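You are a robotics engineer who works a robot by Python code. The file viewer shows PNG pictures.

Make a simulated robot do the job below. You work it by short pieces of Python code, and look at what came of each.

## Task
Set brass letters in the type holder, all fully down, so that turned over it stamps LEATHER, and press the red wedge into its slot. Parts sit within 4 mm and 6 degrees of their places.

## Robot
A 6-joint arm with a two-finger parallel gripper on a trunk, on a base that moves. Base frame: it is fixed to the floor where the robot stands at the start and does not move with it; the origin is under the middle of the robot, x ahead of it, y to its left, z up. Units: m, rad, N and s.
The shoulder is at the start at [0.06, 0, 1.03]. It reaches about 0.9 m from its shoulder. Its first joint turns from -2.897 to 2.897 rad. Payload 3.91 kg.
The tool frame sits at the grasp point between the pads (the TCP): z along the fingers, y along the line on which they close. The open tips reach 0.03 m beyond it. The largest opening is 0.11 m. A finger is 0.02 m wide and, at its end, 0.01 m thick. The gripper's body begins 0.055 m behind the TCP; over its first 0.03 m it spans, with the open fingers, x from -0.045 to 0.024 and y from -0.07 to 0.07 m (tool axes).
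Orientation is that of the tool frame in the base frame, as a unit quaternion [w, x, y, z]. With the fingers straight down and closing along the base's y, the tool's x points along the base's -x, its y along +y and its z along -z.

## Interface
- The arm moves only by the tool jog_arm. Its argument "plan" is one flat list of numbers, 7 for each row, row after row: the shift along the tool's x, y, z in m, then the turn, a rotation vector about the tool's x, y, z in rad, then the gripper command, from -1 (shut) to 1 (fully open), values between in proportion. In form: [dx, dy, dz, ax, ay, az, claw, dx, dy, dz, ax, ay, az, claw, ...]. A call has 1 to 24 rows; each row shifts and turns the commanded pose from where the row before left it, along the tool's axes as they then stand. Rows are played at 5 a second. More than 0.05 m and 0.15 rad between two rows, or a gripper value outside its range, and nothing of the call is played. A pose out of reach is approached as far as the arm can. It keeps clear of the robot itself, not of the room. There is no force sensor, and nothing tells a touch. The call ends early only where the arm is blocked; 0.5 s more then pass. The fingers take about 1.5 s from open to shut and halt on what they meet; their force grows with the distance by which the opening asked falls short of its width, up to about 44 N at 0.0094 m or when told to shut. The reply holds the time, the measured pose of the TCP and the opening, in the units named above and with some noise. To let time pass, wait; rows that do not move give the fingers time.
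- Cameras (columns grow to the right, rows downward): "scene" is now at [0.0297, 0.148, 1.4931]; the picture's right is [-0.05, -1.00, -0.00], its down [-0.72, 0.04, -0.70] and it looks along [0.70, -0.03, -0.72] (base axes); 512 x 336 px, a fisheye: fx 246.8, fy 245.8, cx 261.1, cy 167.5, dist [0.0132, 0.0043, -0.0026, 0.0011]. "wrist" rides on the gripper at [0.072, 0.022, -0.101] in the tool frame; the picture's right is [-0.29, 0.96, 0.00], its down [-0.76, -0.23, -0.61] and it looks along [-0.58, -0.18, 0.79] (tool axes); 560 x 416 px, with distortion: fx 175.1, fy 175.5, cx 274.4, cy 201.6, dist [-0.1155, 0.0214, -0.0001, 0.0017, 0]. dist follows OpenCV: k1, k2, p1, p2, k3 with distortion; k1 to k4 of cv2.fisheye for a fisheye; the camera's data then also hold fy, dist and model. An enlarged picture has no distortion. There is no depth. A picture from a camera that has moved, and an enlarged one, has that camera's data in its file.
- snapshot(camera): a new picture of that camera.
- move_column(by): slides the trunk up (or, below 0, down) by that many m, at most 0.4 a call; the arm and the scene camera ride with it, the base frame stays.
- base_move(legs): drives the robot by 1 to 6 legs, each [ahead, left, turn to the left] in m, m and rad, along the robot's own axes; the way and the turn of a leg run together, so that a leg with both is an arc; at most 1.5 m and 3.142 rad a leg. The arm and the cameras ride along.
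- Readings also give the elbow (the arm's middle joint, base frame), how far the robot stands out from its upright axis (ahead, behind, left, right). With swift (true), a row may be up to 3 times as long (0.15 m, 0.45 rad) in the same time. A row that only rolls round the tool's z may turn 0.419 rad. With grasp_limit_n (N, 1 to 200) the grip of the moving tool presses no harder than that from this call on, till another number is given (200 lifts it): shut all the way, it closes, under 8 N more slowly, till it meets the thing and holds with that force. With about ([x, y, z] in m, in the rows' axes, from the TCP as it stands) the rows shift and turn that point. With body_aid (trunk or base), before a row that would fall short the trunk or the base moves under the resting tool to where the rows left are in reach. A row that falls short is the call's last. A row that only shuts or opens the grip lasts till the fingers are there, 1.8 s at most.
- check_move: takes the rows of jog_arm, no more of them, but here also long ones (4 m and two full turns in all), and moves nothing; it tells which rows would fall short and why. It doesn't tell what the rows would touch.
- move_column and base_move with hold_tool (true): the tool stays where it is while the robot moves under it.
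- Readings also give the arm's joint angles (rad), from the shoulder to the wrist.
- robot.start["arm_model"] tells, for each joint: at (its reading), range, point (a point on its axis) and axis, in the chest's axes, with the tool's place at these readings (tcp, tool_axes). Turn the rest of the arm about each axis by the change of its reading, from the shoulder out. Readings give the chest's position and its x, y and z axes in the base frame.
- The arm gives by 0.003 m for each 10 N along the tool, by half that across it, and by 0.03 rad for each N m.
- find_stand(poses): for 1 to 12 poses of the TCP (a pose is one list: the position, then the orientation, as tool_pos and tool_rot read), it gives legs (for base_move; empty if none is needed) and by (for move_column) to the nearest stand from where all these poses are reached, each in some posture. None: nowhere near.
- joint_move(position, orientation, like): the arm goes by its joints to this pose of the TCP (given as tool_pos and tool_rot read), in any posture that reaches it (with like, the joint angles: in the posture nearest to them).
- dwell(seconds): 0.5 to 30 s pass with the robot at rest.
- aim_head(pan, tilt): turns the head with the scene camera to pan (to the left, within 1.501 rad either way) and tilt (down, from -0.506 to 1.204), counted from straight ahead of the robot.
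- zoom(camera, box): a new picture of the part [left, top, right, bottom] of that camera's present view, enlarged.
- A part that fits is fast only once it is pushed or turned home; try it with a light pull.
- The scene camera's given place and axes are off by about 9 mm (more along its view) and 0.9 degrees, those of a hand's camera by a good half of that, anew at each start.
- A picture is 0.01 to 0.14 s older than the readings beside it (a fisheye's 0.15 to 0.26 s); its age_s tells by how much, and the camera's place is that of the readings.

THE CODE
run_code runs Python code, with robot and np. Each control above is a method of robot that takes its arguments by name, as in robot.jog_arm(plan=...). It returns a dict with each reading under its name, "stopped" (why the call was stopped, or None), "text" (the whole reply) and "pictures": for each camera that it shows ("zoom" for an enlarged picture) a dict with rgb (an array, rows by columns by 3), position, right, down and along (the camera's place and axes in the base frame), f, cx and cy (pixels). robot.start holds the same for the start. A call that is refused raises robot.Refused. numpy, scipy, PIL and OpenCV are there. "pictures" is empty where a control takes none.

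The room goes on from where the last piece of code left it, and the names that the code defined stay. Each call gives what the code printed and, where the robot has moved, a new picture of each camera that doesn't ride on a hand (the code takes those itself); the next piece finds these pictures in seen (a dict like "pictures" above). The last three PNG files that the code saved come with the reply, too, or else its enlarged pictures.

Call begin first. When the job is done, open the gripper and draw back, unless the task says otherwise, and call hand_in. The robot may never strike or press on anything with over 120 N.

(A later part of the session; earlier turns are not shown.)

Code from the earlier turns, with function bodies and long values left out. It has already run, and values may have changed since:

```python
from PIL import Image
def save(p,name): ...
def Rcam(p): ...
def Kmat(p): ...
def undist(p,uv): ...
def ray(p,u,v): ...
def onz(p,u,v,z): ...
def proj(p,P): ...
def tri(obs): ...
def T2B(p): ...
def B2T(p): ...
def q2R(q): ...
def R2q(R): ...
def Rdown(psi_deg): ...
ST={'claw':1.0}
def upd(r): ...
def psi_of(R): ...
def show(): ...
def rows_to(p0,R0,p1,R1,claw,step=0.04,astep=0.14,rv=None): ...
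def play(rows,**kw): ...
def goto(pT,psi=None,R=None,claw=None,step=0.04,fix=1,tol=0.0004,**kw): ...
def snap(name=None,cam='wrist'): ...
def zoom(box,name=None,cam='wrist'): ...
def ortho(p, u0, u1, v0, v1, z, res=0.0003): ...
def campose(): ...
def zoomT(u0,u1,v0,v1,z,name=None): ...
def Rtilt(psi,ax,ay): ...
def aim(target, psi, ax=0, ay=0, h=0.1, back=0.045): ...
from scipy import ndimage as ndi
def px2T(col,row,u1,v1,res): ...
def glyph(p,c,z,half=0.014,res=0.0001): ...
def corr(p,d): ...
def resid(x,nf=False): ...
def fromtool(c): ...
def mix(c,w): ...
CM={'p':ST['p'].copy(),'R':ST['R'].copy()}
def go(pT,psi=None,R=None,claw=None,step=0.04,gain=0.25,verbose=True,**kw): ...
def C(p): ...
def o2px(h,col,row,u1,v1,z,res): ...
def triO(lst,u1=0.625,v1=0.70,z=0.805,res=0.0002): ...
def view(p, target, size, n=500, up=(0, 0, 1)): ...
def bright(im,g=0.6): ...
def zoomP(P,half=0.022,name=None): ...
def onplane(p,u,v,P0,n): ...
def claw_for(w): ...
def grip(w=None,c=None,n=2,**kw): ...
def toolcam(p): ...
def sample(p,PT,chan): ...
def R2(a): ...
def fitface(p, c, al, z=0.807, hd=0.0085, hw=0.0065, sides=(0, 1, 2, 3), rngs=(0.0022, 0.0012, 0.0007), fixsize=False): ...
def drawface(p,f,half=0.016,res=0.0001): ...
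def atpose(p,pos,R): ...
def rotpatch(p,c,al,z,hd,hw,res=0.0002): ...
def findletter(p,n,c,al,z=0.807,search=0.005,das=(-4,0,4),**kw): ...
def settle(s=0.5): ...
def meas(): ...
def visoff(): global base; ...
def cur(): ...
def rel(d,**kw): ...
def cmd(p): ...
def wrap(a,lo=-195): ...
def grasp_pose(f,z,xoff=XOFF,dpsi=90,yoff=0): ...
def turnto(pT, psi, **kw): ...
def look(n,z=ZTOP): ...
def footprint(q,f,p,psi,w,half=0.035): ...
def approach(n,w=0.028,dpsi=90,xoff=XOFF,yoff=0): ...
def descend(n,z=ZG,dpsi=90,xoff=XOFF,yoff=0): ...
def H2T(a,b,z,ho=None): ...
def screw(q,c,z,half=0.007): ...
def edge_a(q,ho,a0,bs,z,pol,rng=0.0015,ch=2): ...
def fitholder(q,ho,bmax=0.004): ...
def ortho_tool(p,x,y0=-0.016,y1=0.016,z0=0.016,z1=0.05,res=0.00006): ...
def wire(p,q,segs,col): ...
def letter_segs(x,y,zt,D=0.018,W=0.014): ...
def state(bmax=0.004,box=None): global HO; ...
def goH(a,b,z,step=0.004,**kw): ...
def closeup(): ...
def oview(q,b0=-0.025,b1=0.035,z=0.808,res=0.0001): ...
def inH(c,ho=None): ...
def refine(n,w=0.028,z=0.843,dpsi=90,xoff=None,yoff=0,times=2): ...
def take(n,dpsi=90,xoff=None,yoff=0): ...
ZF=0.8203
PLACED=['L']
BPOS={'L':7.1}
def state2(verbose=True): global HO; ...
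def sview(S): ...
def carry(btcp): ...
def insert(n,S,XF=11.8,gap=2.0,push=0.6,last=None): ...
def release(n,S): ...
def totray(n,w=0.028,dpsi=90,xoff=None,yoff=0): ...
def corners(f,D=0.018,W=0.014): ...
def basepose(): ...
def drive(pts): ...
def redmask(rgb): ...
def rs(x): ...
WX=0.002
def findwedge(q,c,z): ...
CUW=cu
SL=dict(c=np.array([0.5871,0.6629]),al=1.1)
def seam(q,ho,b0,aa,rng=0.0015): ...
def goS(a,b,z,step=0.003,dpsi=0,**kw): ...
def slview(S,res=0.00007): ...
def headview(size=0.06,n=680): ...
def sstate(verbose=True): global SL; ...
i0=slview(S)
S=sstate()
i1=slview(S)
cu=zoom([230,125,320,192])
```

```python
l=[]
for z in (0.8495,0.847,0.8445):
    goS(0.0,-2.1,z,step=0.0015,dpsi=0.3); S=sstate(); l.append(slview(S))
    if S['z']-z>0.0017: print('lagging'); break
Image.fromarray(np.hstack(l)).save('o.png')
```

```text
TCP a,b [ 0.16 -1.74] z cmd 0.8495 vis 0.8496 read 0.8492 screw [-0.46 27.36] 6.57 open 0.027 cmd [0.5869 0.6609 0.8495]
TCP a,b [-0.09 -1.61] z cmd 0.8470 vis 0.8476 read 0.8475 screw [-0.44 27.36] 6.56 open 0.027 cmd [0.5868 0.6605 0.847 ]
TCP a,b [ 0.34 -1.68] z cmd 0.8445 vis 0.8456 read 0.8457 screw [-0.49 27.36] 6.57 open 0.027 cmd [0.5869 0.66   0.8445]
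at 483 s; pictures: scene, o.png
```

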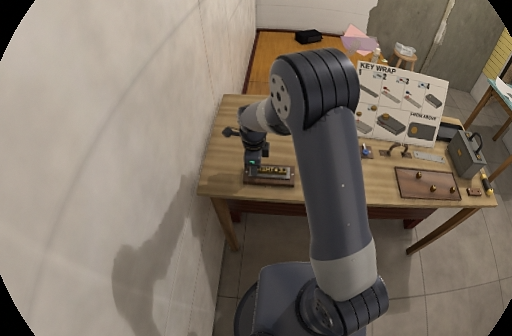

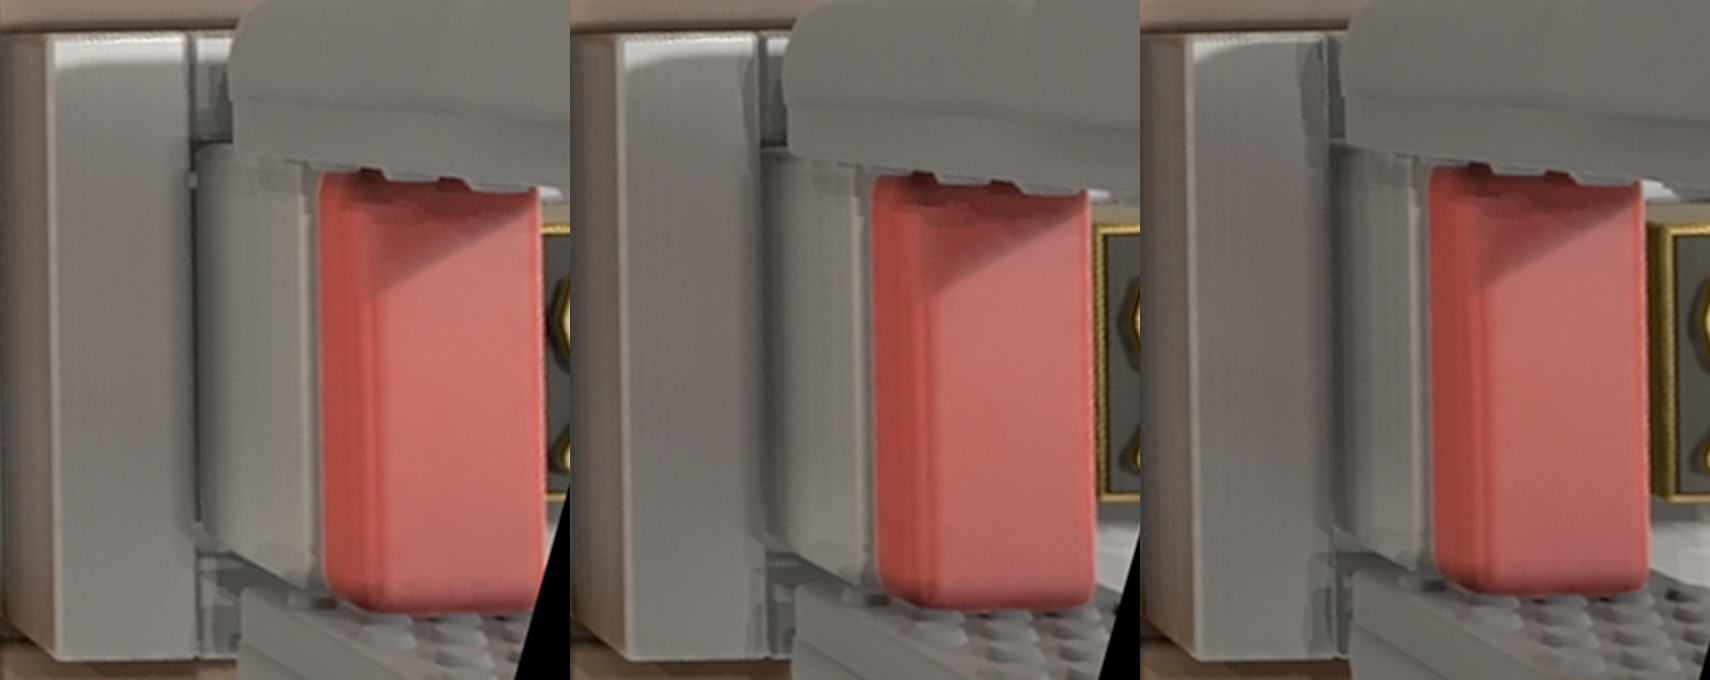

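```python
def wedge_in_hand():
    cu=zoom([230,125,320,192]); im=ortho_tool(cu,WX+0.006,-0.018,0.018,0.012,0.05,0.00006).astype(float)
    prof=(im[:,200:280,0]-im[:,200:280,1]).mean(1); prof[[175,475,542]]=prof[[174,474,541]]
    g=ndi.gaussian_filter1d(prof,2,order=1); return 12+0.06*np.argmin(g[:450])
print('cap edge',wedge_in_hand())
rel([0,0.6,0],verbose=False)
l=[]
for k in range(4):
    rel([0,0,-2],step=0.001,verbose=False); S=sstate(); print('  lag mm',round(-S['dz']*1e3,1),'cap edge',wedge_in_hand()); l.append(slview(S,0.00009)[:530,:440])
Image.fromarray(np.hstack(l)).save('o.png')
```

```text
cap edge 24.6
TCP a,b [-0.29 -1.57] z cmd 0.8425 vis 0.8433 read 0.8425 screw [-0.44 27.36] 6.58 open 0.027 cmd [0.5869 0.6606 0.8425]
  lag mm 0.8 cap edge 24.54
TCP a,b [-0.26 -1.55] z cmd 0.8405 vis 0.8419 read 0.8411 screw [-0.42 27.36] 6.58 open 0.027 cmd [0.5869 0.6606 0.8405]
  lag mm 1.4 cap edge 24.6
TCP a,b [ 0.08 -1.25] z cmd 0.8385 vis 0.8418 read 0.8413 screw [-0.46 27.36] 6.58 open 0.027 cmd [0.5869 0.6606 0.8385]
  lag mm 3.3 cap edge 24.54
TCP a,b [ 0.04 -1.4 ] z cmd 0.8365 vis 0.8412 read 0.8413 screw [-0.46 27.36] 6.56 open 0.027 cmd [0.5869 0.6606 0.8365]
  lag mm 4.7 cap edge 24.54
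at 489 s; pictures: scene, o.png
```

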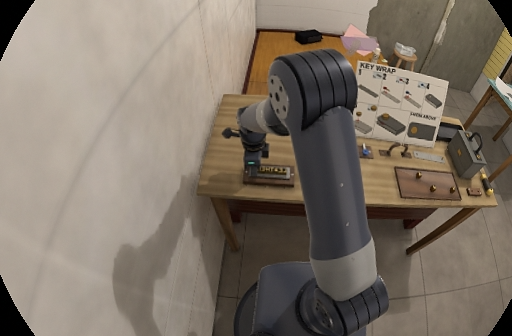

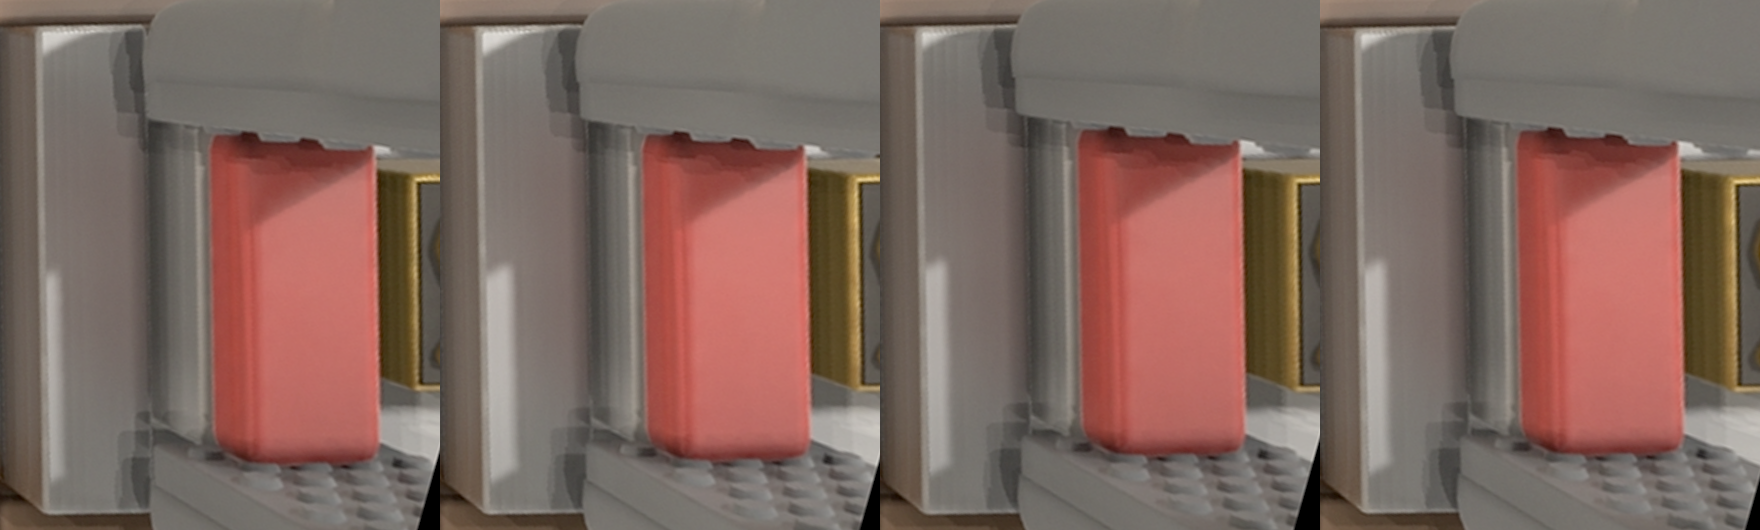

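```python
for k in range(2):
    rel([0,0,-2.2],step=0.001,verbose=False); S=sstate(); print('  lag mm',round(-S['dz']*1e3,1),'cap edge',wedge_in_hand())
zs=S['z']; i0=slview(S,0.00009)[:530,:440]
p=cur(); go([p[0],p[1],zs+0.0005],gain=0,step=0.002,verbose=False); S=sstate(); print('  relaxed: lag mm',round(-S['dz']*1e3,1),'cap edge',wedge_in_hand()); i1=slview(S,0.00009)[:530,:440]
rel([0,0,1.5],step=0.001,verbose=False); S=sstate(); print('  pull: lag mm',round(-S['dz']*1e3,1),'cap edge',wedge_in_hand()); i2=slview(S,0.00009)[:530,:440]
Image.fromarray(np.hstack([i0,i1,i2])).save('o.png')
```

```text
TCP a,b [-0.04 -3.15] z cmd 0.8343 vis 0.8355 read 0.8413 screw [ 0.31 27.36] 6.3 open 0.027 cmd [0.5869 0.6606 0.8343]
  lag mm 1.2 cap edge 24.54
!! off t: 490.6
tool_pos: [0.8126, 0.345, 0.8412]
tool_rot: [0.001, 0.838, 0.545, 0.001]
opening: 0.027
joint angles: [-0.51, 0.834, 0.0, 1.484, 0.002, 0.82, 2.049]
elbow: [0.586, 0.3279, 1.2991]
joints allow a turn about the tool's z of: [0.873, -5.061]
trunk travel left (down, up): [-0.47, 0.12]
robot x, y, heading: [0.2861, 0.3436, -0.45]
stands out: [0.533, 0.296, 0.333, 0.296]
chest position: [0.284, 0.3417, 1.0303]
chest axes: [[0.9015, -0.4327, 0.0002], [0.4327, 0.9015, -0.0006], [0.0, 0.0006, 1.0]]
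head pan, tilt: [0.101, 0.949]
TCP a,b [ 0.17 -1.17] z cmd 0.8412 vis 0.8420 read 0.8412 screw [-0.45 27.36] 6.58 open 0.027 cmd [0.5863 0.66   0.8412]
  lag mm 0.8 cap edge 24.54
TCP a,b [ 0.09 -1.25] z cmd 0.8425 vis 0.8418 read 0.8412 screw [-0.47 27.36] 6.58 open 0.027 cmd [0.5863 0.66   0.8425]
  relaxed: lag mm -0.7 cap edge 24.54
TCP a,b [ 0.1  -1.21] z cmd 0.8440 vis 0.8420 read 0.8412 screw [-0.47 27.36] 6.6 open 0.027 cmd [0.5863 0.66   0.844 ]
  pull: lag mm -2.0 cap edge 24.54
at 493 s; pictures: scene, o.png
```

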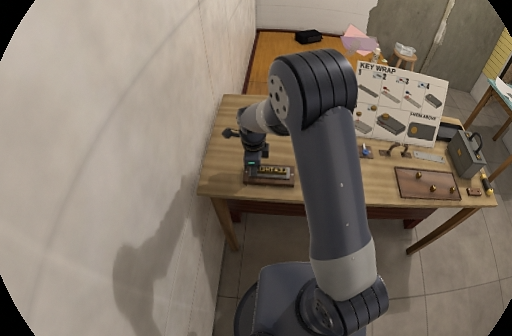

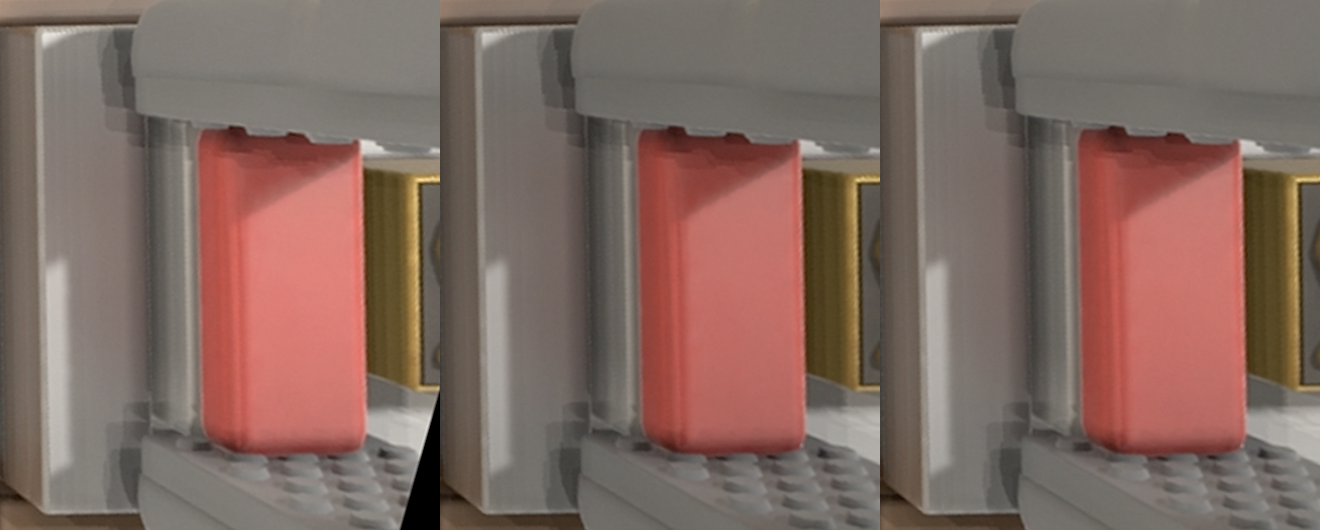

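```python
p=cur(); CM['p']=T2B([p[0]+0.0006,p[1]+0.0006,0.8349]); CM['R']=Rdown(-90+SL['al']+0.3)
def sstate2():
    # same measurement, but from the measured height, as the hand may lag its command
    keep=CM['p'].copy(); CM['p']=np.array([keep[0],keep[1],ST['p'][2]]); S=sstate(False); CM['p']=keep
    print('cmd z %.4f vis z %.4f read %.4f'%(keep[2],S['z'],ST['p'][2]),'a,b',S['t'].round(2),'cap edge',wedge_in_hand(),ST['r']['joint angles']); return S
l=[]
for dz in (2.5,2.5,1.8,1.2,1.0):
    rel([0,0,dz],step=0.001,verbose=False); S=sstate2(); l.append(slview(S,0.00011)[:430,:360])
    if S['z']>0.8432: print('rising'); break
Image.fromarray(np.hstack(l)).save('o.png')
```

```text
cmd z 0.8374 vis z 0.8419 read 0.8412 a,b [ 0.18 -1.21] cap edge 24.54 [-0.51, 0.831, 0.0, 1.489, 0.0, 0.819, 2.051]
cmd z 0.8399 vis z 0.8419 read 0.8412 a,b [ 0.2  -1.19] cap edge 24.54 [-0.508, 0.829, 0.0, 1.491, 0.002, 0.817, 2.047]
cmd z 0.8417 vis z 0.8419 read 0.8412 a,b [ 0.22 -1.19] cap edge 24.54 [-0.508, 0.829, 0.0, 1.489, 0.003, 0.819, 2.047]
cmd z 0.8429 vis z 0.8418 read 0.8413 a,b [ 0.2  -1.22] cap edge 24.54 [-0.508, 0.829, 0.0, 1.491, 0.003, 0.819, 2.047]
cmd z 0.8439 vis z 0.8418 read 0.8413 a,b [ 0.24 -1.18] cap edge 24.54 [-0.51, 0.829, 0.0, 1.491, 0.002, 0.819, 2.047]
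at 499 s; pictures: scene, o.png
```

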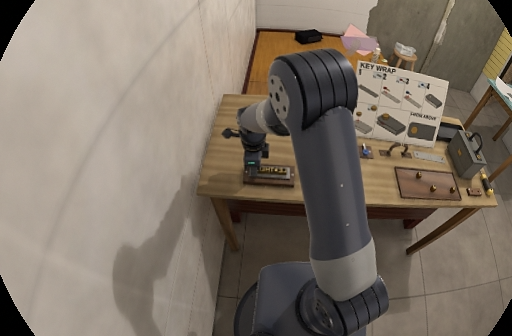

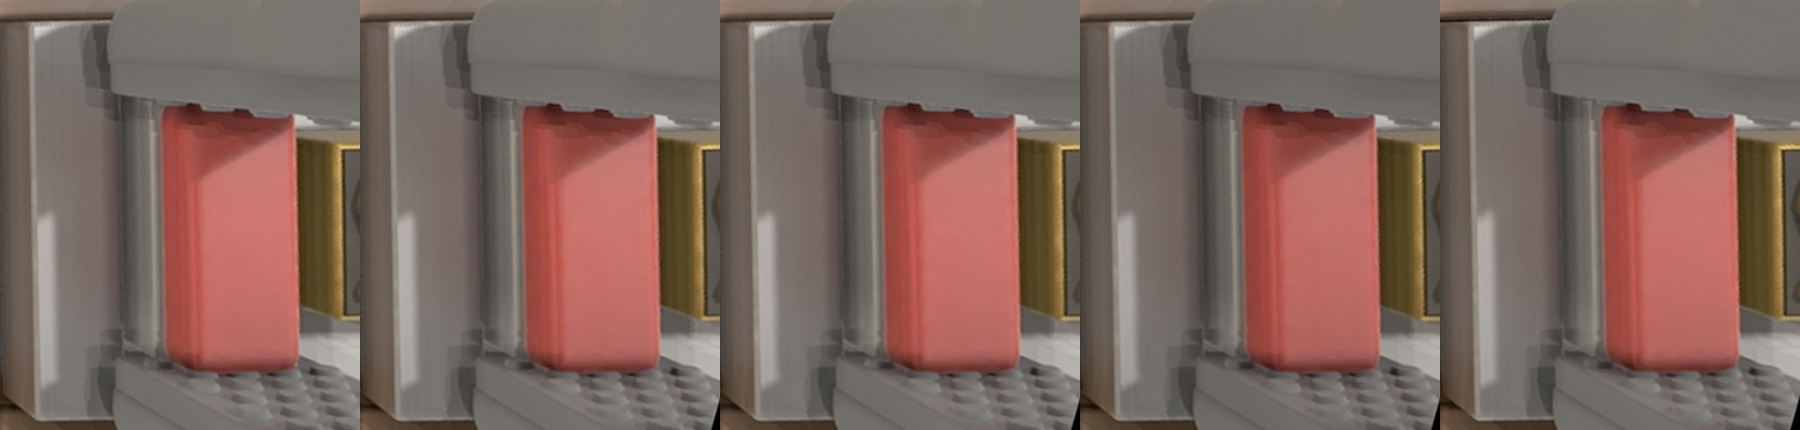

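```python
rel([0,0,-2.4],step=0.001,verbose=False); S=sstate2()
grip(0.040); settle(); S=sstate2(); i0=slview(S)
rel([0,0,12],step=0.004); rel([0,0,25],step=0.012); settle()
q=cmd(zoomT(0.555,0.625,0.62,0.70,0.81))
Image.fromarray(np.hstack([i0,bright(view(q,[*SL['c'],0.812],0.06,680)['rgb'],0.7)])).save('o.png')
```

```text
cmd z 0.8415 vis z 0.8419 read 0.8413 a,b [ 0.26 -1.15] cap edge 24.54 [-0.508, 0.829, 0.0, 1.491, 0.002, 0.819, 2.046]
cmd z 0.8415 vis z 0.8412 read 0.8411 a,b [ 0.1  -2.37] cap edge 26.34 [-0.506, 0.831, 0.0, 1.491, 0.002, 0.817, 2.046]
t 502.7 to [0.5869 0.6606 0.8535] err mm [ 0.6 -1.8  0.9] deg [ 0.1  -0.06  0.15] open 0.0401 q7 2.046
t 503.5 to [0.5869 0.6606 0.8785] err mm [-1.3 -1.8  0.4] deg [ 0.1  -0.06  0.15] open 0.0401 q7 2.047
at 504 s; pictures: scene, o.png
```

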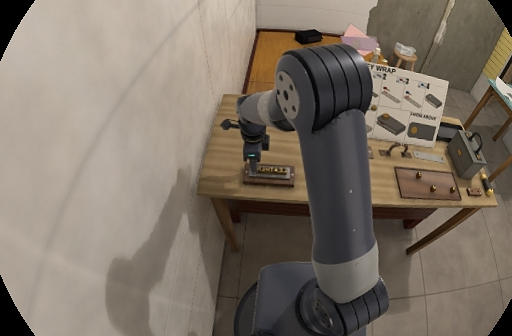

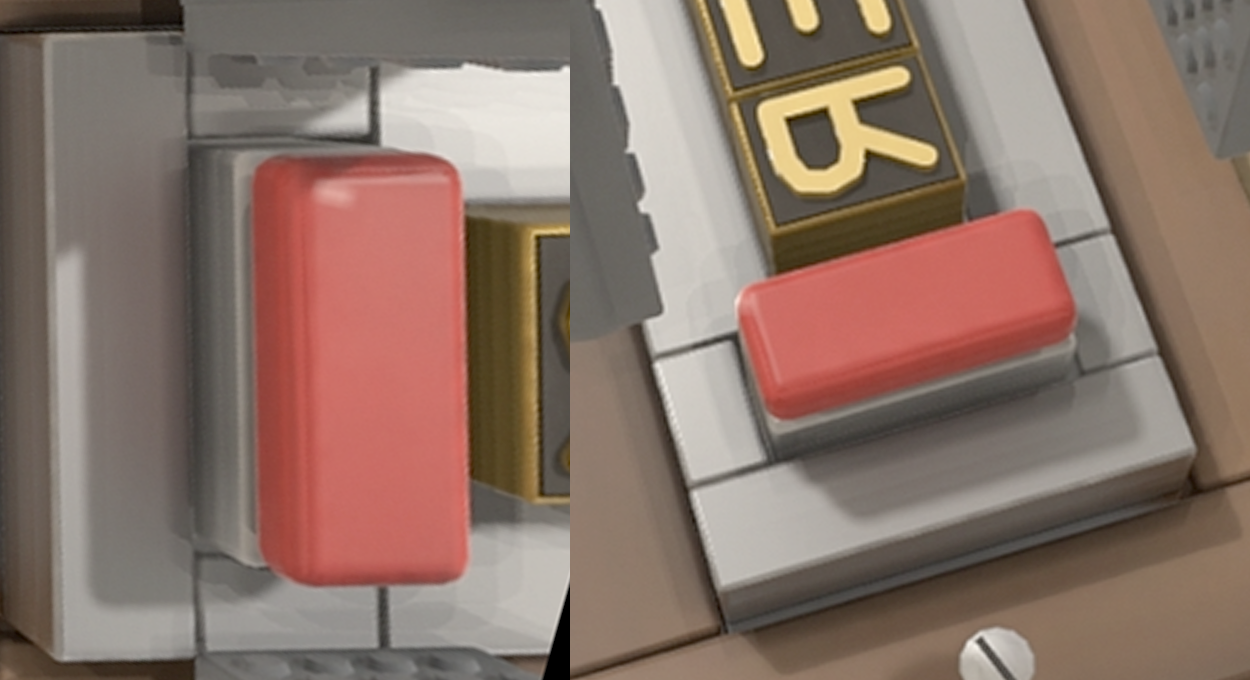

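```python
S=sstate(); goS(0.2,-1.2,0.856,step=0.008,dpsi=0.3); S=sstate(); goS(0.2,-1.2,0.8425,step=0.004,dpsi=0.3); S=sstate()
for k in range(3):
    if abs(S['t'][0]-0.2)<0.3 and abs(S['t'][1]+1.2)<0.5: break
    goS(0.2,-1.2,0.8425,dpsi=0.3); S=sstate()
grip(c=-1,grasp_limit_n=25); settle(); print(ST['r']['opening']); S=sstate2(); l=[slview(S,0.00011)[:430,:360]]
for dz in (1.2,1.2,-2.4,-3,-3,6):
    rel([0,0,dz],step=0.0015,verbose=False); S=sstate2(); l.append(slview(S,0.00011)[:430,:360])
Image.fromarray(np.hstack([l[0],l[2],l[5],l[6]])).save('o.png')
```

```text
TCP a,b [-0.38 -1.78] z cmd 0.8785 vis 0.8786 read 0.8788 screw [-0.12 27.36] 6.6 open 0.0401 cmd [0.5869 0.6606 0.8785]
TCP a,b [ 0.07 -1.45] z cmd 0.8560 vis 0.8557 read 0.8560 screw [-0.16 27.36] 6.59 open 0.0401 cmd [0.5874 0.6612 0.856 ]
TCP a,b [ 0.43 -1.28] z cmd 0.8425 vis 0.8428 read 0.8420 screw [-0.19 27.36] 6.59 open 0.0401 cmd [0.5876 0.6615 0.8425]
0.0269
cmd z 0.8425 vis z 0.8422 read 0.8415 a,b [ 0.14 -0.73] cap edge 24.0 [-0.51, 0.831, 0.0, 1.484, 0.0, 0.826, 2.051]
cmd z 0.8437 vis z 0.8422 read 0.8417 a,b [ 0.19 -0.75] cap edge 24.0 [-0.51, 0.831, 0.0, 1.485, 0.0, 0.827, 2.051]
cmd z 0.8449 vis z 0.8453 read 0.8461 a,b [-0.03 -0.99] cap edge 24.0 [-0.51, 0.826, 0.0, 1.484, -0.002, 0.834, 2.051]
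cmd z 0.8425 vis z 0.8423 read 0.8428 a,b [ 0.48 -1.2 ] cap edge 24.0 [-0.51, 0.831, 0.0, 1.484, 0.0, 0.829, 2.049]
cmd z 0.8395 vis z 0.8420 read 0.8413 a,b [ 0.25 -0.59] cap edge 24.0 [-0.511, 0.833, 0.0, 1.482, -0.002, 0.826, 2.051]
cmd z 0.8365 vis z 0.8420 read 0.8412 a,b [ 0.3  -0.55] cap edge 24.0 [-0.511, 0.834, 0.0, 1.482, 0.0, 0.826, 2.051]
cmd z 0.8425 vis z 0.8420 read 0.8413 a,b [ 0.36 -0.59] cap edge 24.0 [-0.51, 0.833, 0.0, 1.484, 0.0, 0.826, 2.051]
at 517 s; pictures: scene, o.png
```

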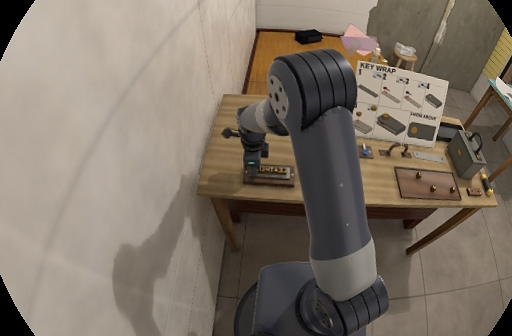

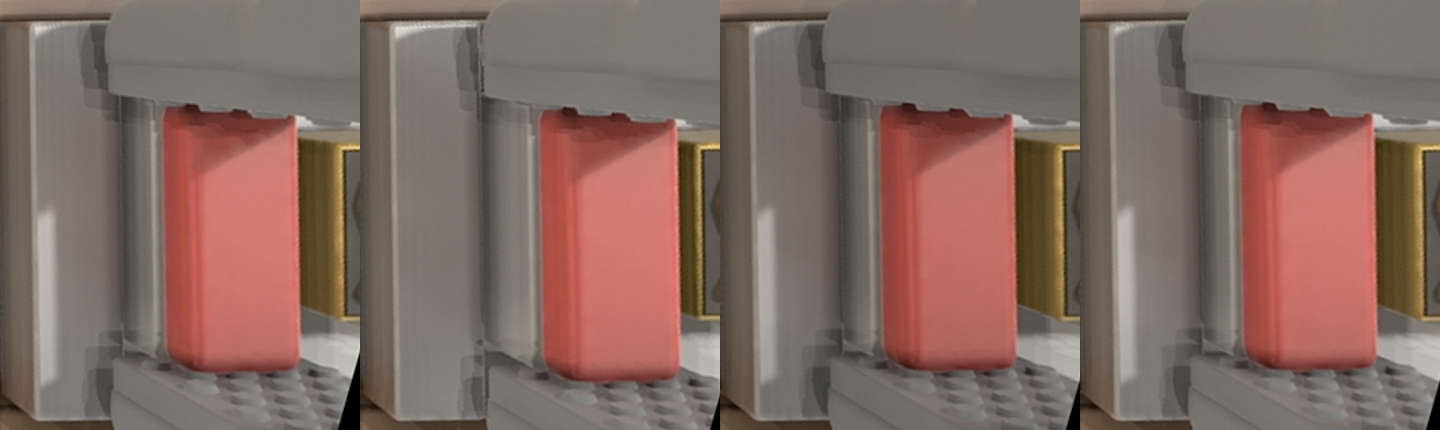

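```python
def dzmove(mm,step=0.001):
    p1=CM['p']+np.array([0,0,mm/1000]); r=play(rows_to(CM['p'],CM['R'],p1,CM['R'],ST['claw'],step)); CM['p']=p1
    if r.get('stopped'): print(r['text'])
    return r
grip(c=-1,grasp_limit_n=40); settle(); print(ST['r']['opening']); S=sstate2(); l=[slview(S,0.00011)[:430,:360]]
for dz in (-5,-3,-2.5,-2.5):
    r=dzmove(dz); S=sstate2(); l.append(slview(S,0.00011)[:430,:360])
    if r.get('stopped'): break
else:
    settle(1.0); dzmove(12.4,0.002); S=sstate2(); l.append(slview(S,0.00011)[:430,:360])
Image.fromarray(np.hstack([l[0],l[-2],l[-1]])).save('o.png')
```

```text
0.0266
cmd z 0.8425 vis z 0.8420 read 0.8423 a,b [ 0.62 -1.1 ] cap edge 24.0 [-0.51, 0.833, 0.0, 1.482, -0.002, 0.829, 2.051]
cmd z 0.8375 vis z 0.8418 read 0.8420 a,b [ 0.52 -1.05] cap edge 24.0 [-0.51, 0.833, 0.0, 1.482, -0.002, 0.826, 2.051]
cmd z 0.8345 vis z 0.8419 read 0.8420 a,b [ 0.69 -0.98] cap edge 24.0 [-0.51, 0.834, 0.0, 1.48, 0.0, 0.826, 2.049]
cmd z 0.8320 vis z 0.8418 read 0.8419 a,b [ 0.67 -0.95] cap edge 24.0 [-0.51, 0.836, 0.0, 1.48, 0.0, 0.826, 2.049]
cmd z 0.8295 vis z 0.8418 read 0.8419 a,b [ 0.68 -0.89] cap edge 24.0 [-0.51, 0.836, 0.0, 1.478, 0.0, 0.824, 2.049]
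cmd z 0.8419 vis z 0.8421 read 0.8430 a,b [-0.37 -0.29] cap edge 23.939999999999998 [-0.513, 0.831, 0.0, 1.484, -0.003, 0.826, 2.056]
at 528 s; pictures: scene, o.png
```

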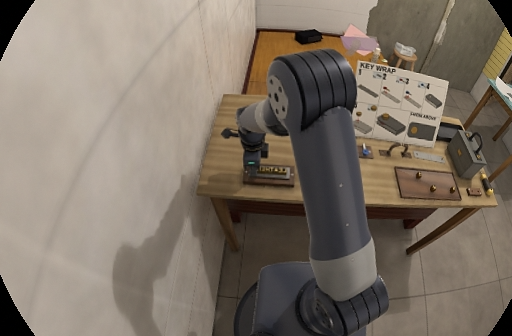

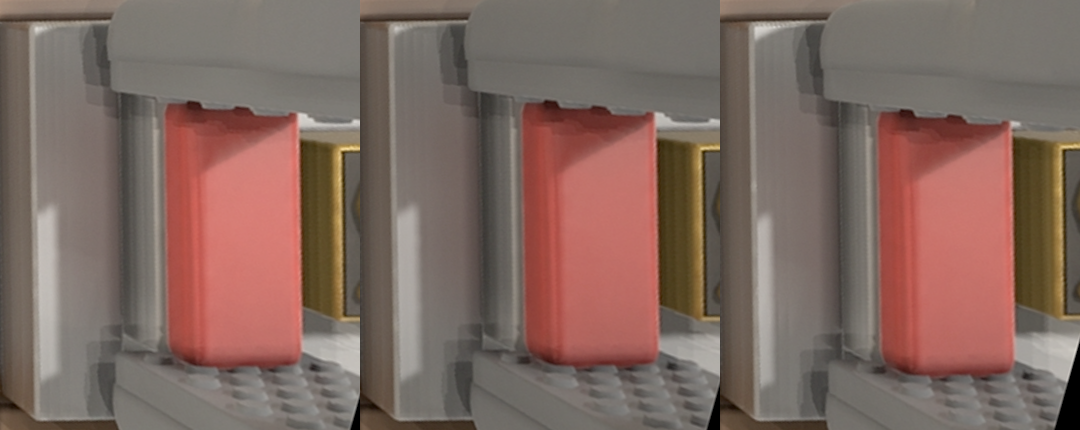

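```python
rel([0.5,-0.5,0],verbose=False); S=sstate2()
for k in range(7):
    dzmove(0.5); S=sstate2()
    if S['z']>0.8435: print('risen'); break
Image.fromarray(slview(S)).save('o.png')
```

```text
cmd z 0.8419 vis z 0.8423 read 0.8418 a,b [ 0.35 -0.41] cap edge 23.939999999999998 [-0.511, 0.833, 0.0, 1.482, -0.002, 0.829, 2.053]
cmd z 0.8424 vis z 0.8424 read 0.8427 a,b [ 0.7  -1.17] cap edge 24.0 [-0.508, 0.833, 0.0, 1.48, 0.002, 0.831, 2.047]
cmd z 0.8429 vis z 0.8423 read 0.8427 a,b [ 0.57 -1.22] cap edge 24.0 [-0.51, 0.831, 0.0, 1.484, 0.0, 0.827, 2.049]
cmd z 0.8434 vis z 0.8435 read 0.8436 a,b [ 0.39 -1.19] cap edge 24.0 [-0.51, 0.829, 0.0, 1.484, 0.0, 0.831, 2.049]
risen
at 532 s; pictures: scene, o.png
```

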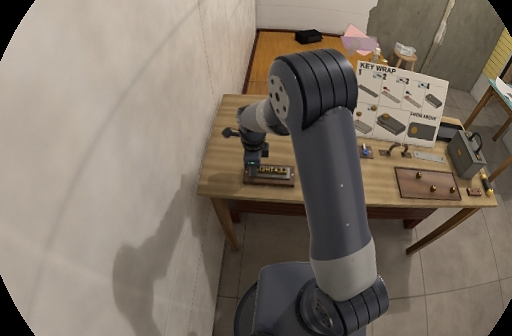

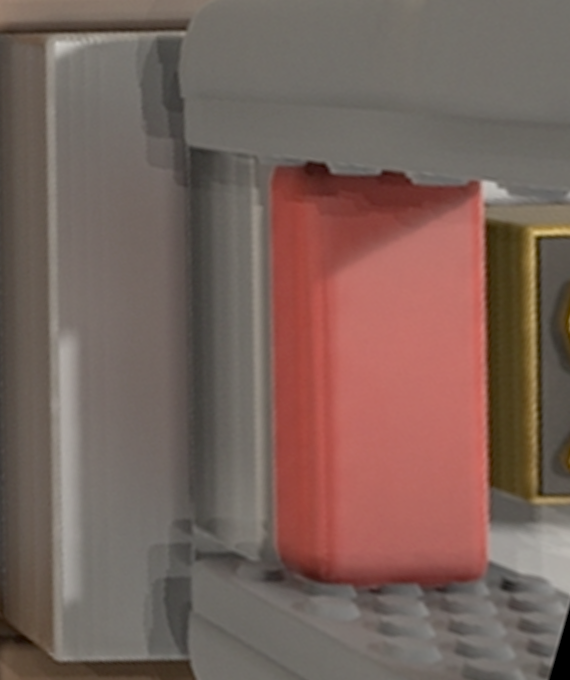

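```python
dzmove(4.0); S=sstate2()
for k in range(9):
    dzmove(-0.8); S=sstate2()
print('press')
for dz in (-2,-3):
    dzmove(dz); S=sstate2()
print('unload')
dzmove((0.8418-CM['p'][2])*1000); S=sstate2()
for k in range(4):
    dzmove(0.5); S=sstate2()
    if S['z']>0.8430: print('risen'); break
Image.fromarray(slview(S)).save('o.png')
```

```text
cmd z 0.8474 vis z 0.8476 read 0.8480 a,b [ 0.65 -1.2 ] cap edge 24.0 [-0.508, 0.822, 0.0, 1.478, 0.002, 0.843, 2.047]
cmd z 0.8466 vis z 0.8468 read 0.8463 a,b [ 0.61 -1.17] cap edge 24.0 [-0.51, 0.822, 0.0, 1.482, 0.0, 0.838, 2.049]
cmd z 0.8458 vis z 0.8467 read 0.8462 a,b [ 0.54 -1.2 ] cap edge 24.0 [-0.51, 0.822, 0.0, 1.482, 0.0, 0.838, 2.049]
cmd z 0.8450 vis z 0.8449 read 0.8441 a,b [ 0.23 -1.19] cap edge 24.0 [-0.51, 0.826, 0.0, 1.484, 0.0, 0.833, 2.049]
cmd z 0.8442 vis z 0.8449 read 0.8441 a,b [ 0.22 -1.19] cap edge 24.0 [-0.51, 0.826, 0.0, 1.484, 0.0, 0.833, 2.049]
cmd z 0.8434 vis z 0.8444 read 0.8437 a,b [ 0.21 -1.21] cap edge 24.0 [-0.508, 0.826, 0.0, 1.485, 0.003, 0.829, 2.046]
cmd z 0.8426 vis z 0.8434 read 0.8430 a,b [ 0.35 -1.18] cap edge 24.0 [-0.506, 0.827, 0.0, 1.485, 0.005, 0.826, 2.044]
cmd z 0.8418 vis z 0.8433 read 0.8430 a,b [ 0.34 -1.18] cap edge 23.939999999999998 [-0.506, 0.827, 0.0, 1.485, 0.005, 0.826, 2.044]
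cmd z 0.8410 vis z 0.8423 read 0.8420 a,b [ 0.24 -0.73] cap edge 24.0 [-0.51, 0.833, 0.0, 1.482, 0.002, 0.827, 2.049]
cmd z 0.8402 vis z 0.8423 read 0.8420 a,b [ 0.25 -0.72] cap edge 24.0 [-0.51, 0.833, 0.0, 1.482, 0.0, 0.829, 2.049]
press
cmd z 0.8382 vis z 0.8423 read 0.8420 a,b [ 0.24 -0.73] cap edge 24.0 [-0.51, 0.833, 0.0, 1.484, 0.002, 0.826, 2.049]
cmd z 0.8352 vis z 0.8422 read 0.8420 a,b [ 0.23 -0.74] cap edge 24.0 [-0.51, 0.834, 0.0, 1.478, 0.0, 0.829, 2.049]
unload
cmd z 0.8418 vis z 0.8423 read 0.8420 a,b [ 0.25 -0.72] cap edge 24.0 [-0.51, 0.833, 0.0, 1.482, 0.002, 0.829, 2.049]
cmd z 0.8423 vis z 0.8423 read 0.8420 a,b [ 0.24 -0.72] cap edge 24.0 [-0.51, 0.833, 0.0, 1.482, 0.002, 0.827, 2.049]
cmd z 0.8428 vis z 0.8423 read 0.8420 a,b [ 0.25 -0.72] cap edge 23.939999999999998 [-0.51, 0.833, 0.0, 1.482, 0.0, 0.829, 2.049]
cmd z 0.8433 vis z 0.8423 read 0.8420 a,b [ 0.24 -0.74] cap edge 24.0 [-0.508, 0.831, 0.0, 1.484, 0.002, 0.827, 2.047]
cmd z 0.8438 vis z 0.8423 read 0.8420 a,b [ 0.23 -0.73] cap edge 24.0 [-0.51, 0.831, 0.0, 1.485, 0.002, 0.826, 2.049]
at 549 s; pictures: scene, o.png
```

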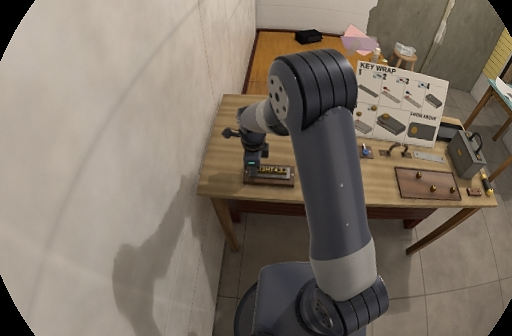

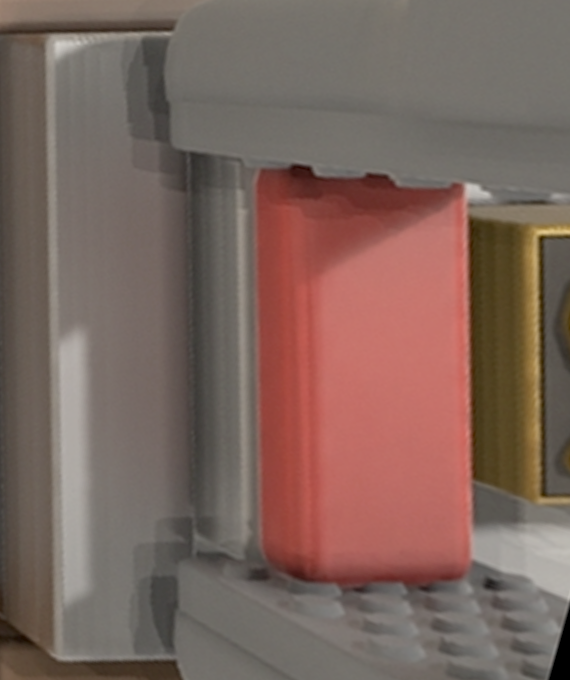

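```python
dzmove(-1.8); S=sstate2()
grip(0.042); settle(); S=sstate2(); i1=slview(S)
rel([0,0,12],step=0.004); rel([0,0,25],step=0.012); settle()
q=cmd(zoomT(0.555,0.625,0.62,0.70,0.81))
Image.fromarray(np.hstack([i0,i1,bright(view(q,[*SL['c'],0.812],0.06,680)['rgb'],0.7)])).save('o.png')
```

```text
cmd z 0.8420 vis z 0.8423 read 0.8420 a,b [ 0.23 -0.72] cap edge 24.0 [-0.51, 0.831, 0.0, 1.484, 0.0, 0.826, 2.051]
cmd z 0.8420 vis z 0.8414 read 0.8416 a,b [ 0.34 -1.22] cap edge 24.240000000000002 [-0.51, 0.833, 0.0, 1.484, -0.002, 0.826, 2.051]
t 553.3 to [0.5881 0.661  0.854 ] err mm [-0.8 -1.2 -0.7] deg [-0.16 -0.04  0.15] open 0.0417 q7 2.051
t 554.2 to [0.5881 0.661  0.879 ] err mm [-1.9 -0.1 -1. ] deg [-0.16 -0.04  0.15] open 0.0417 q7 2.051
at 555 s; pictures: scene, o.png
```

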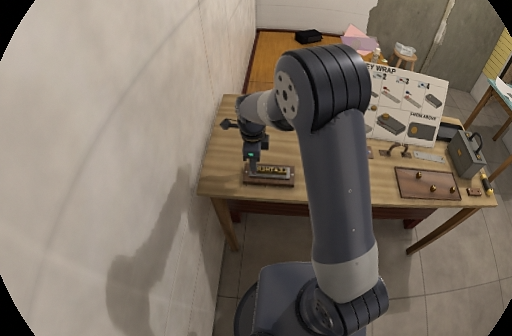

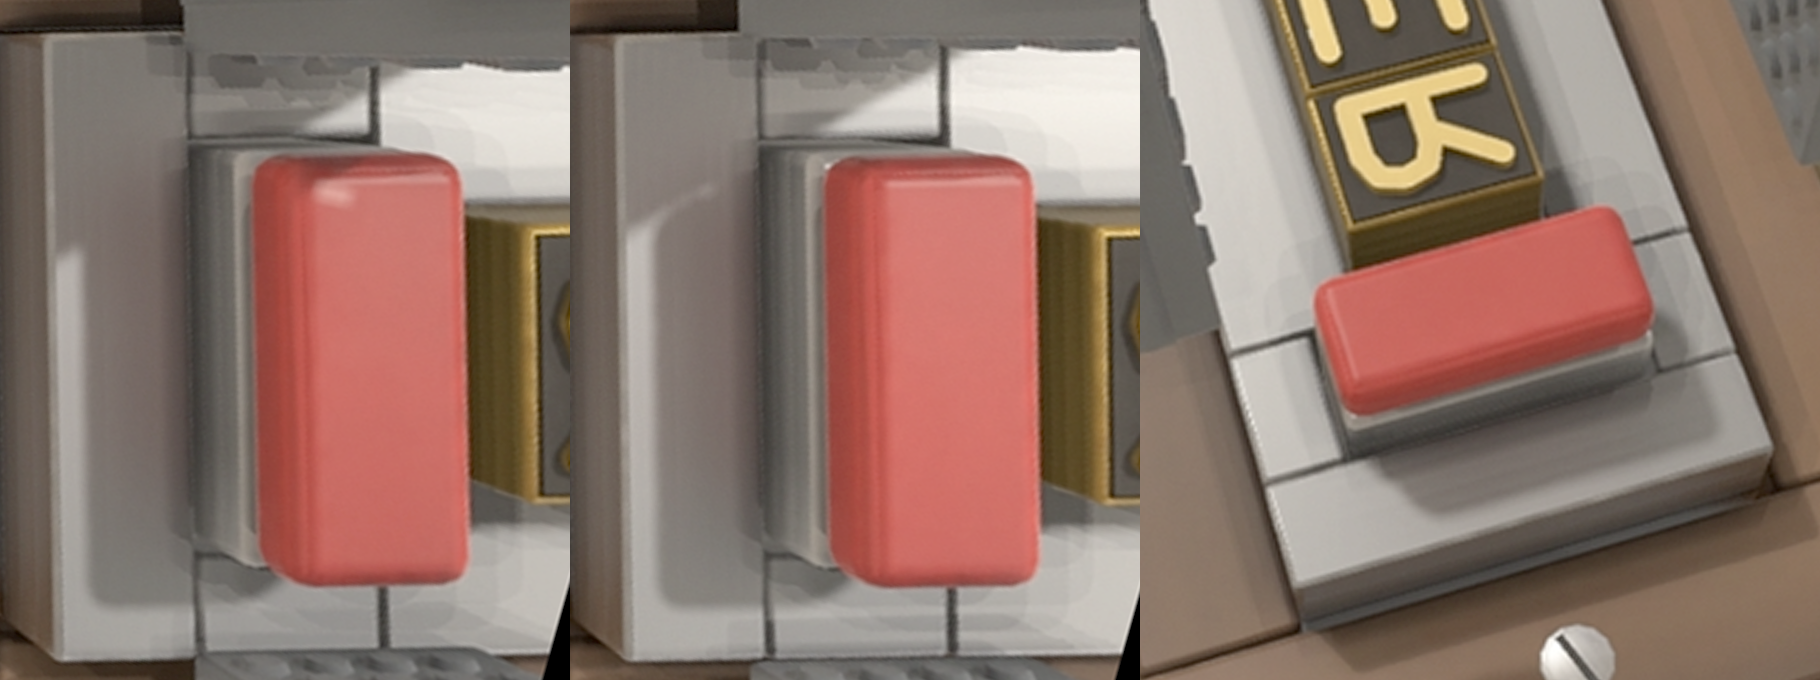

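```python
t=cur(); go([t[0],t[1]-0.02,0.91],verbose=False)
turnto([0.60,0.595,0.90],0,claw=1.0); go([0.595,0.595,0.885],psi=0); settle(); F1=cmd(zoomT(0.56,0.62,0.535,0.685,0.812))
go([0.70,0.595,0.885],psi=0); settle(); F2=cmd(zoomT(0.56,0.62,0.535,0.685,0.812))
ho=dict(c=H2T(0,-0.1063,0,SL)[:2],al=SL['al']); res={}
for nm,F in (('near',F1),('far',F2)):
    res[nm]=[findletter(F,n,H2T(0.0005,BPOS[n]/1000,0,ho)[:2],ho['al'],ZF,search=0.004,das=(0,)) for n in PLACED]
    print(nm,B2T(F['position']))
for i,n in enumerate(PLACED):
    f1,f2=res['near'][i],res['far'][i]
    X,e=tri([(F1,*proj(F1,T2B([*f1['c'],ZF]))[0]),(F2,*proj(F2,T2B([*f2['c'],ZF]))[0])]); X=B2T(X)
    print(n,'a,b',inH(X,ho).round(2),'z',round(X[2],4),'yaw',round(f1['al']-ho['al'],2),round(f2['al']-ho['al'],2),'ncc',round(f1['ncc'],2),round(f2['ncc'],2))
o=ortho(F2,0.555,0.625,0.53,0.69,ZF,0.00013)
v=view(F1,[0.587,0.612,0.812],0.16,1200)['rgb'][350:850]
Image.fromarray(bright(v,0.75)).save('o.png'); Image.fromarray(bright(np.vstack([o,o[:,::-1]]),0.8)).save('o2.png')
```

```text
t 558.2 to [0.6   0.595 0.9  ] err mm [ 0.1 -0.8 -2.4] deg [-0.27  0.17  0.09] open 0.11 q7 0.365
t 558.7 to [0.595 0.595 0.885] err mm [ 1.  -0.4 -1.4] deg [-0.25  0.06 -0.02] open 0.11 q7 0.372
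t 560.3 to [0.7   0.595 0.885] err mm [-2.9 -3.2 -1.1] deg [-0.27  0.17 -0.02] open 0.11 q7 0.3
near [0.5219 0.6174 0.9893]
far [0.626  0.6168 0.9894]
L a,b [0.8  6.08] z 0.8197 yaw -0.43 -0.44 ncc 0.87 0.96
E2 a,b [ 0.7  20.26] z 0.8199 yaw -0.23 -0.31 ncc 0.95 0.97
A a,b [ 0.81 34.76] z 0.82 yaw -0.31 -0.09 ncc 0.96 0.97
T a,b [ 0.8 48.8] z 0.8201 yaw -0.18 -0.06 ncc 0.98 0.98
H a,b [ 1.02 62.83] z 0.8202 yaw -0.16 0.01 ncc 0.98 0.97
E1 a,b [ 1.08 76.86] z 0.8202 yaw -0.06 0.04 ncc 0.94 0.95
R a,b [ 1.15 90.7 ] z 0.8203 yaw -0.39 -0.18 ncc 0.96 0.95
at 561 s; pictures: scene, o.png, o2.png
```

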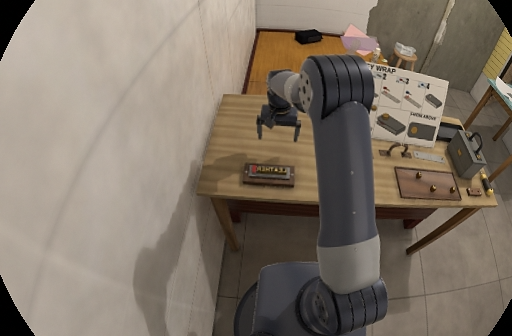

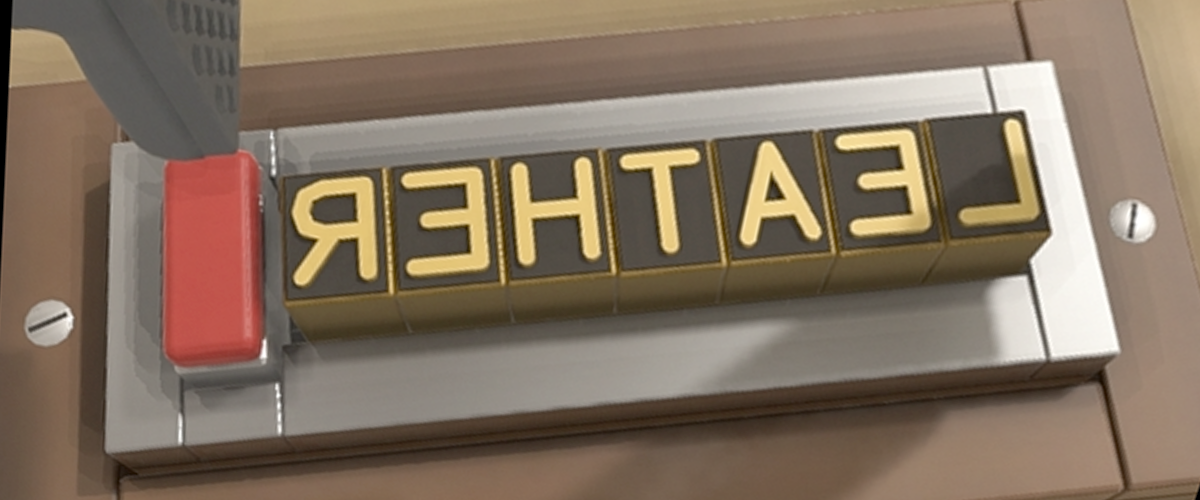

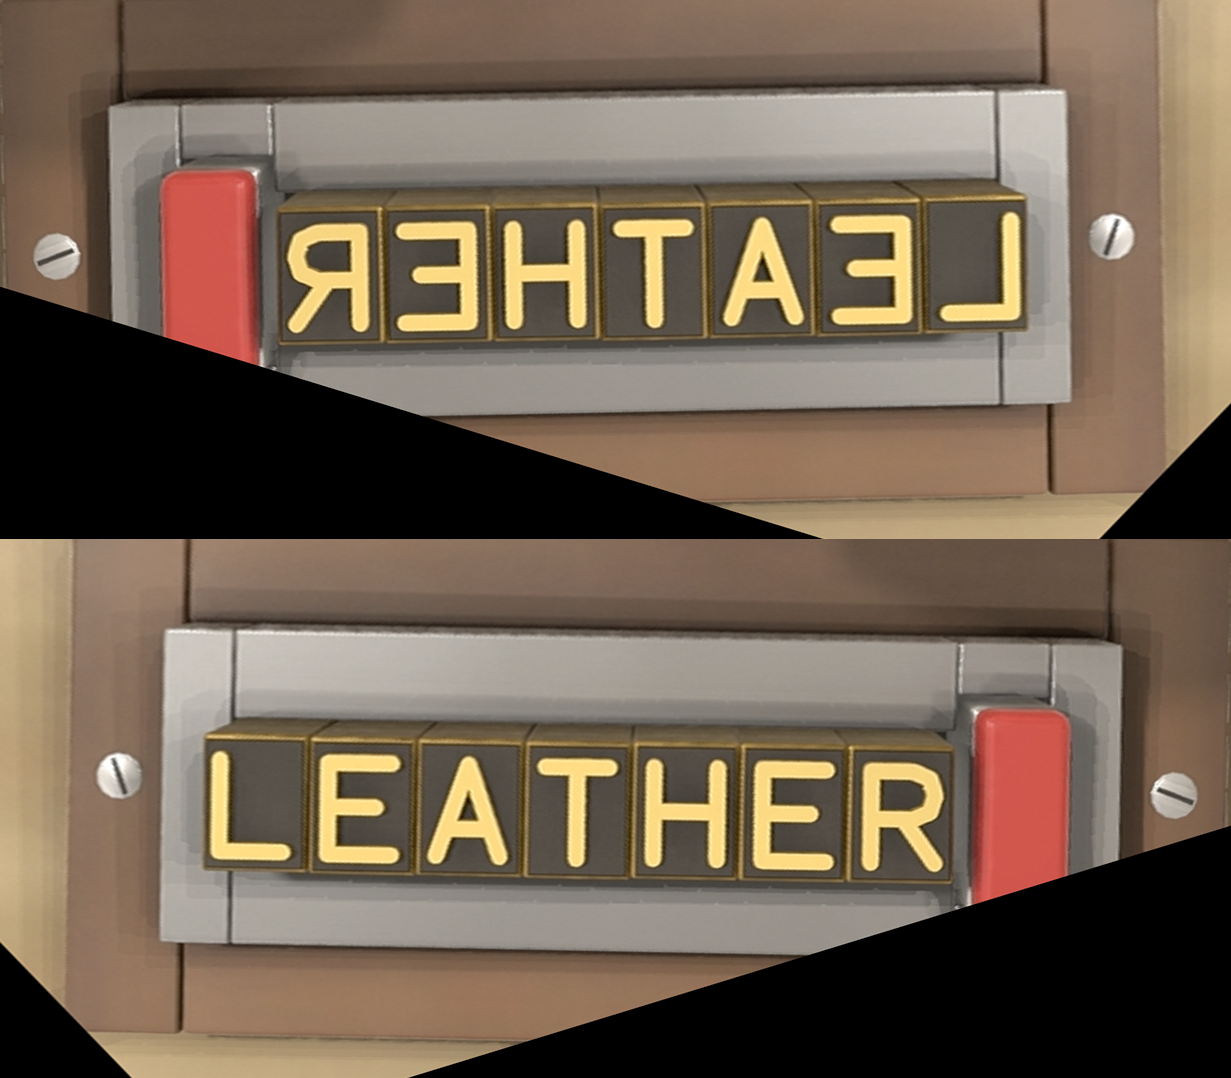

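```python
go([0.66,0.58,0.98],psi=0,verbose=False); go([0.42,0.25,1.08],psi=0,claw=1.0); settle(1.0)
S4=snap(None,'scene'); uv=proj(S4,T2B([0.587,0.61,0.81]))[0]; a=zoom([uv[0]-40,uv[1]-40,uv[0]+40,uv[1]+40],'z1.png','scene')
go([0.42,0.47,1.08],psi=0,verbose=False); upd(robot.aim_head(pan=0.1,tilt=0.95)); go([0.36,0.66,1.08],psi=0,verbose=False)
go([0.44,0.43,1.08],psi=0); settle(); show()
w=zoom([40,60,300,260],'z2.png')
```

```text
t 565.0 to [0.42 0.25 1.08] err mm [ 1.7 -1.5  0.2] deg [ 0.05 -0.22 -0.02] open 0.11 q7 -0.627
t 572.0 to [0.44 0.43 1.08] err mm [ 0.   1.5 -0.1] deg [ 0.39 -0.15 -0.05] open 0.11 q7 0.0
t 572.5 T [0.4399 0.4319 1.0799] ypr [-0.02 -0.09  0.14] open 0.11 q [-0.01, -0.059, 0.0, 1.866, 0.002, 1.333, 0.005] chestz 1.0299
at 573 s; pictures: scene, z1.png, z2.png
```

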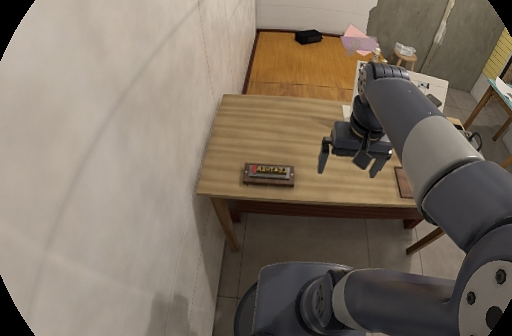

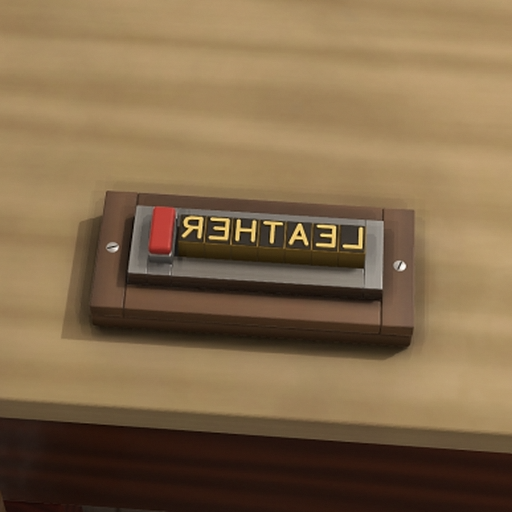

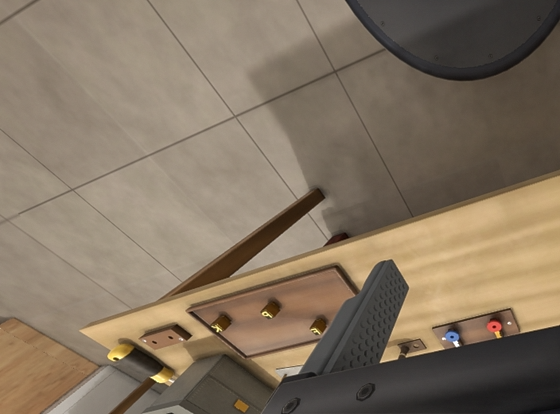

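Request:
hand_in()

```text
Handed in.
```

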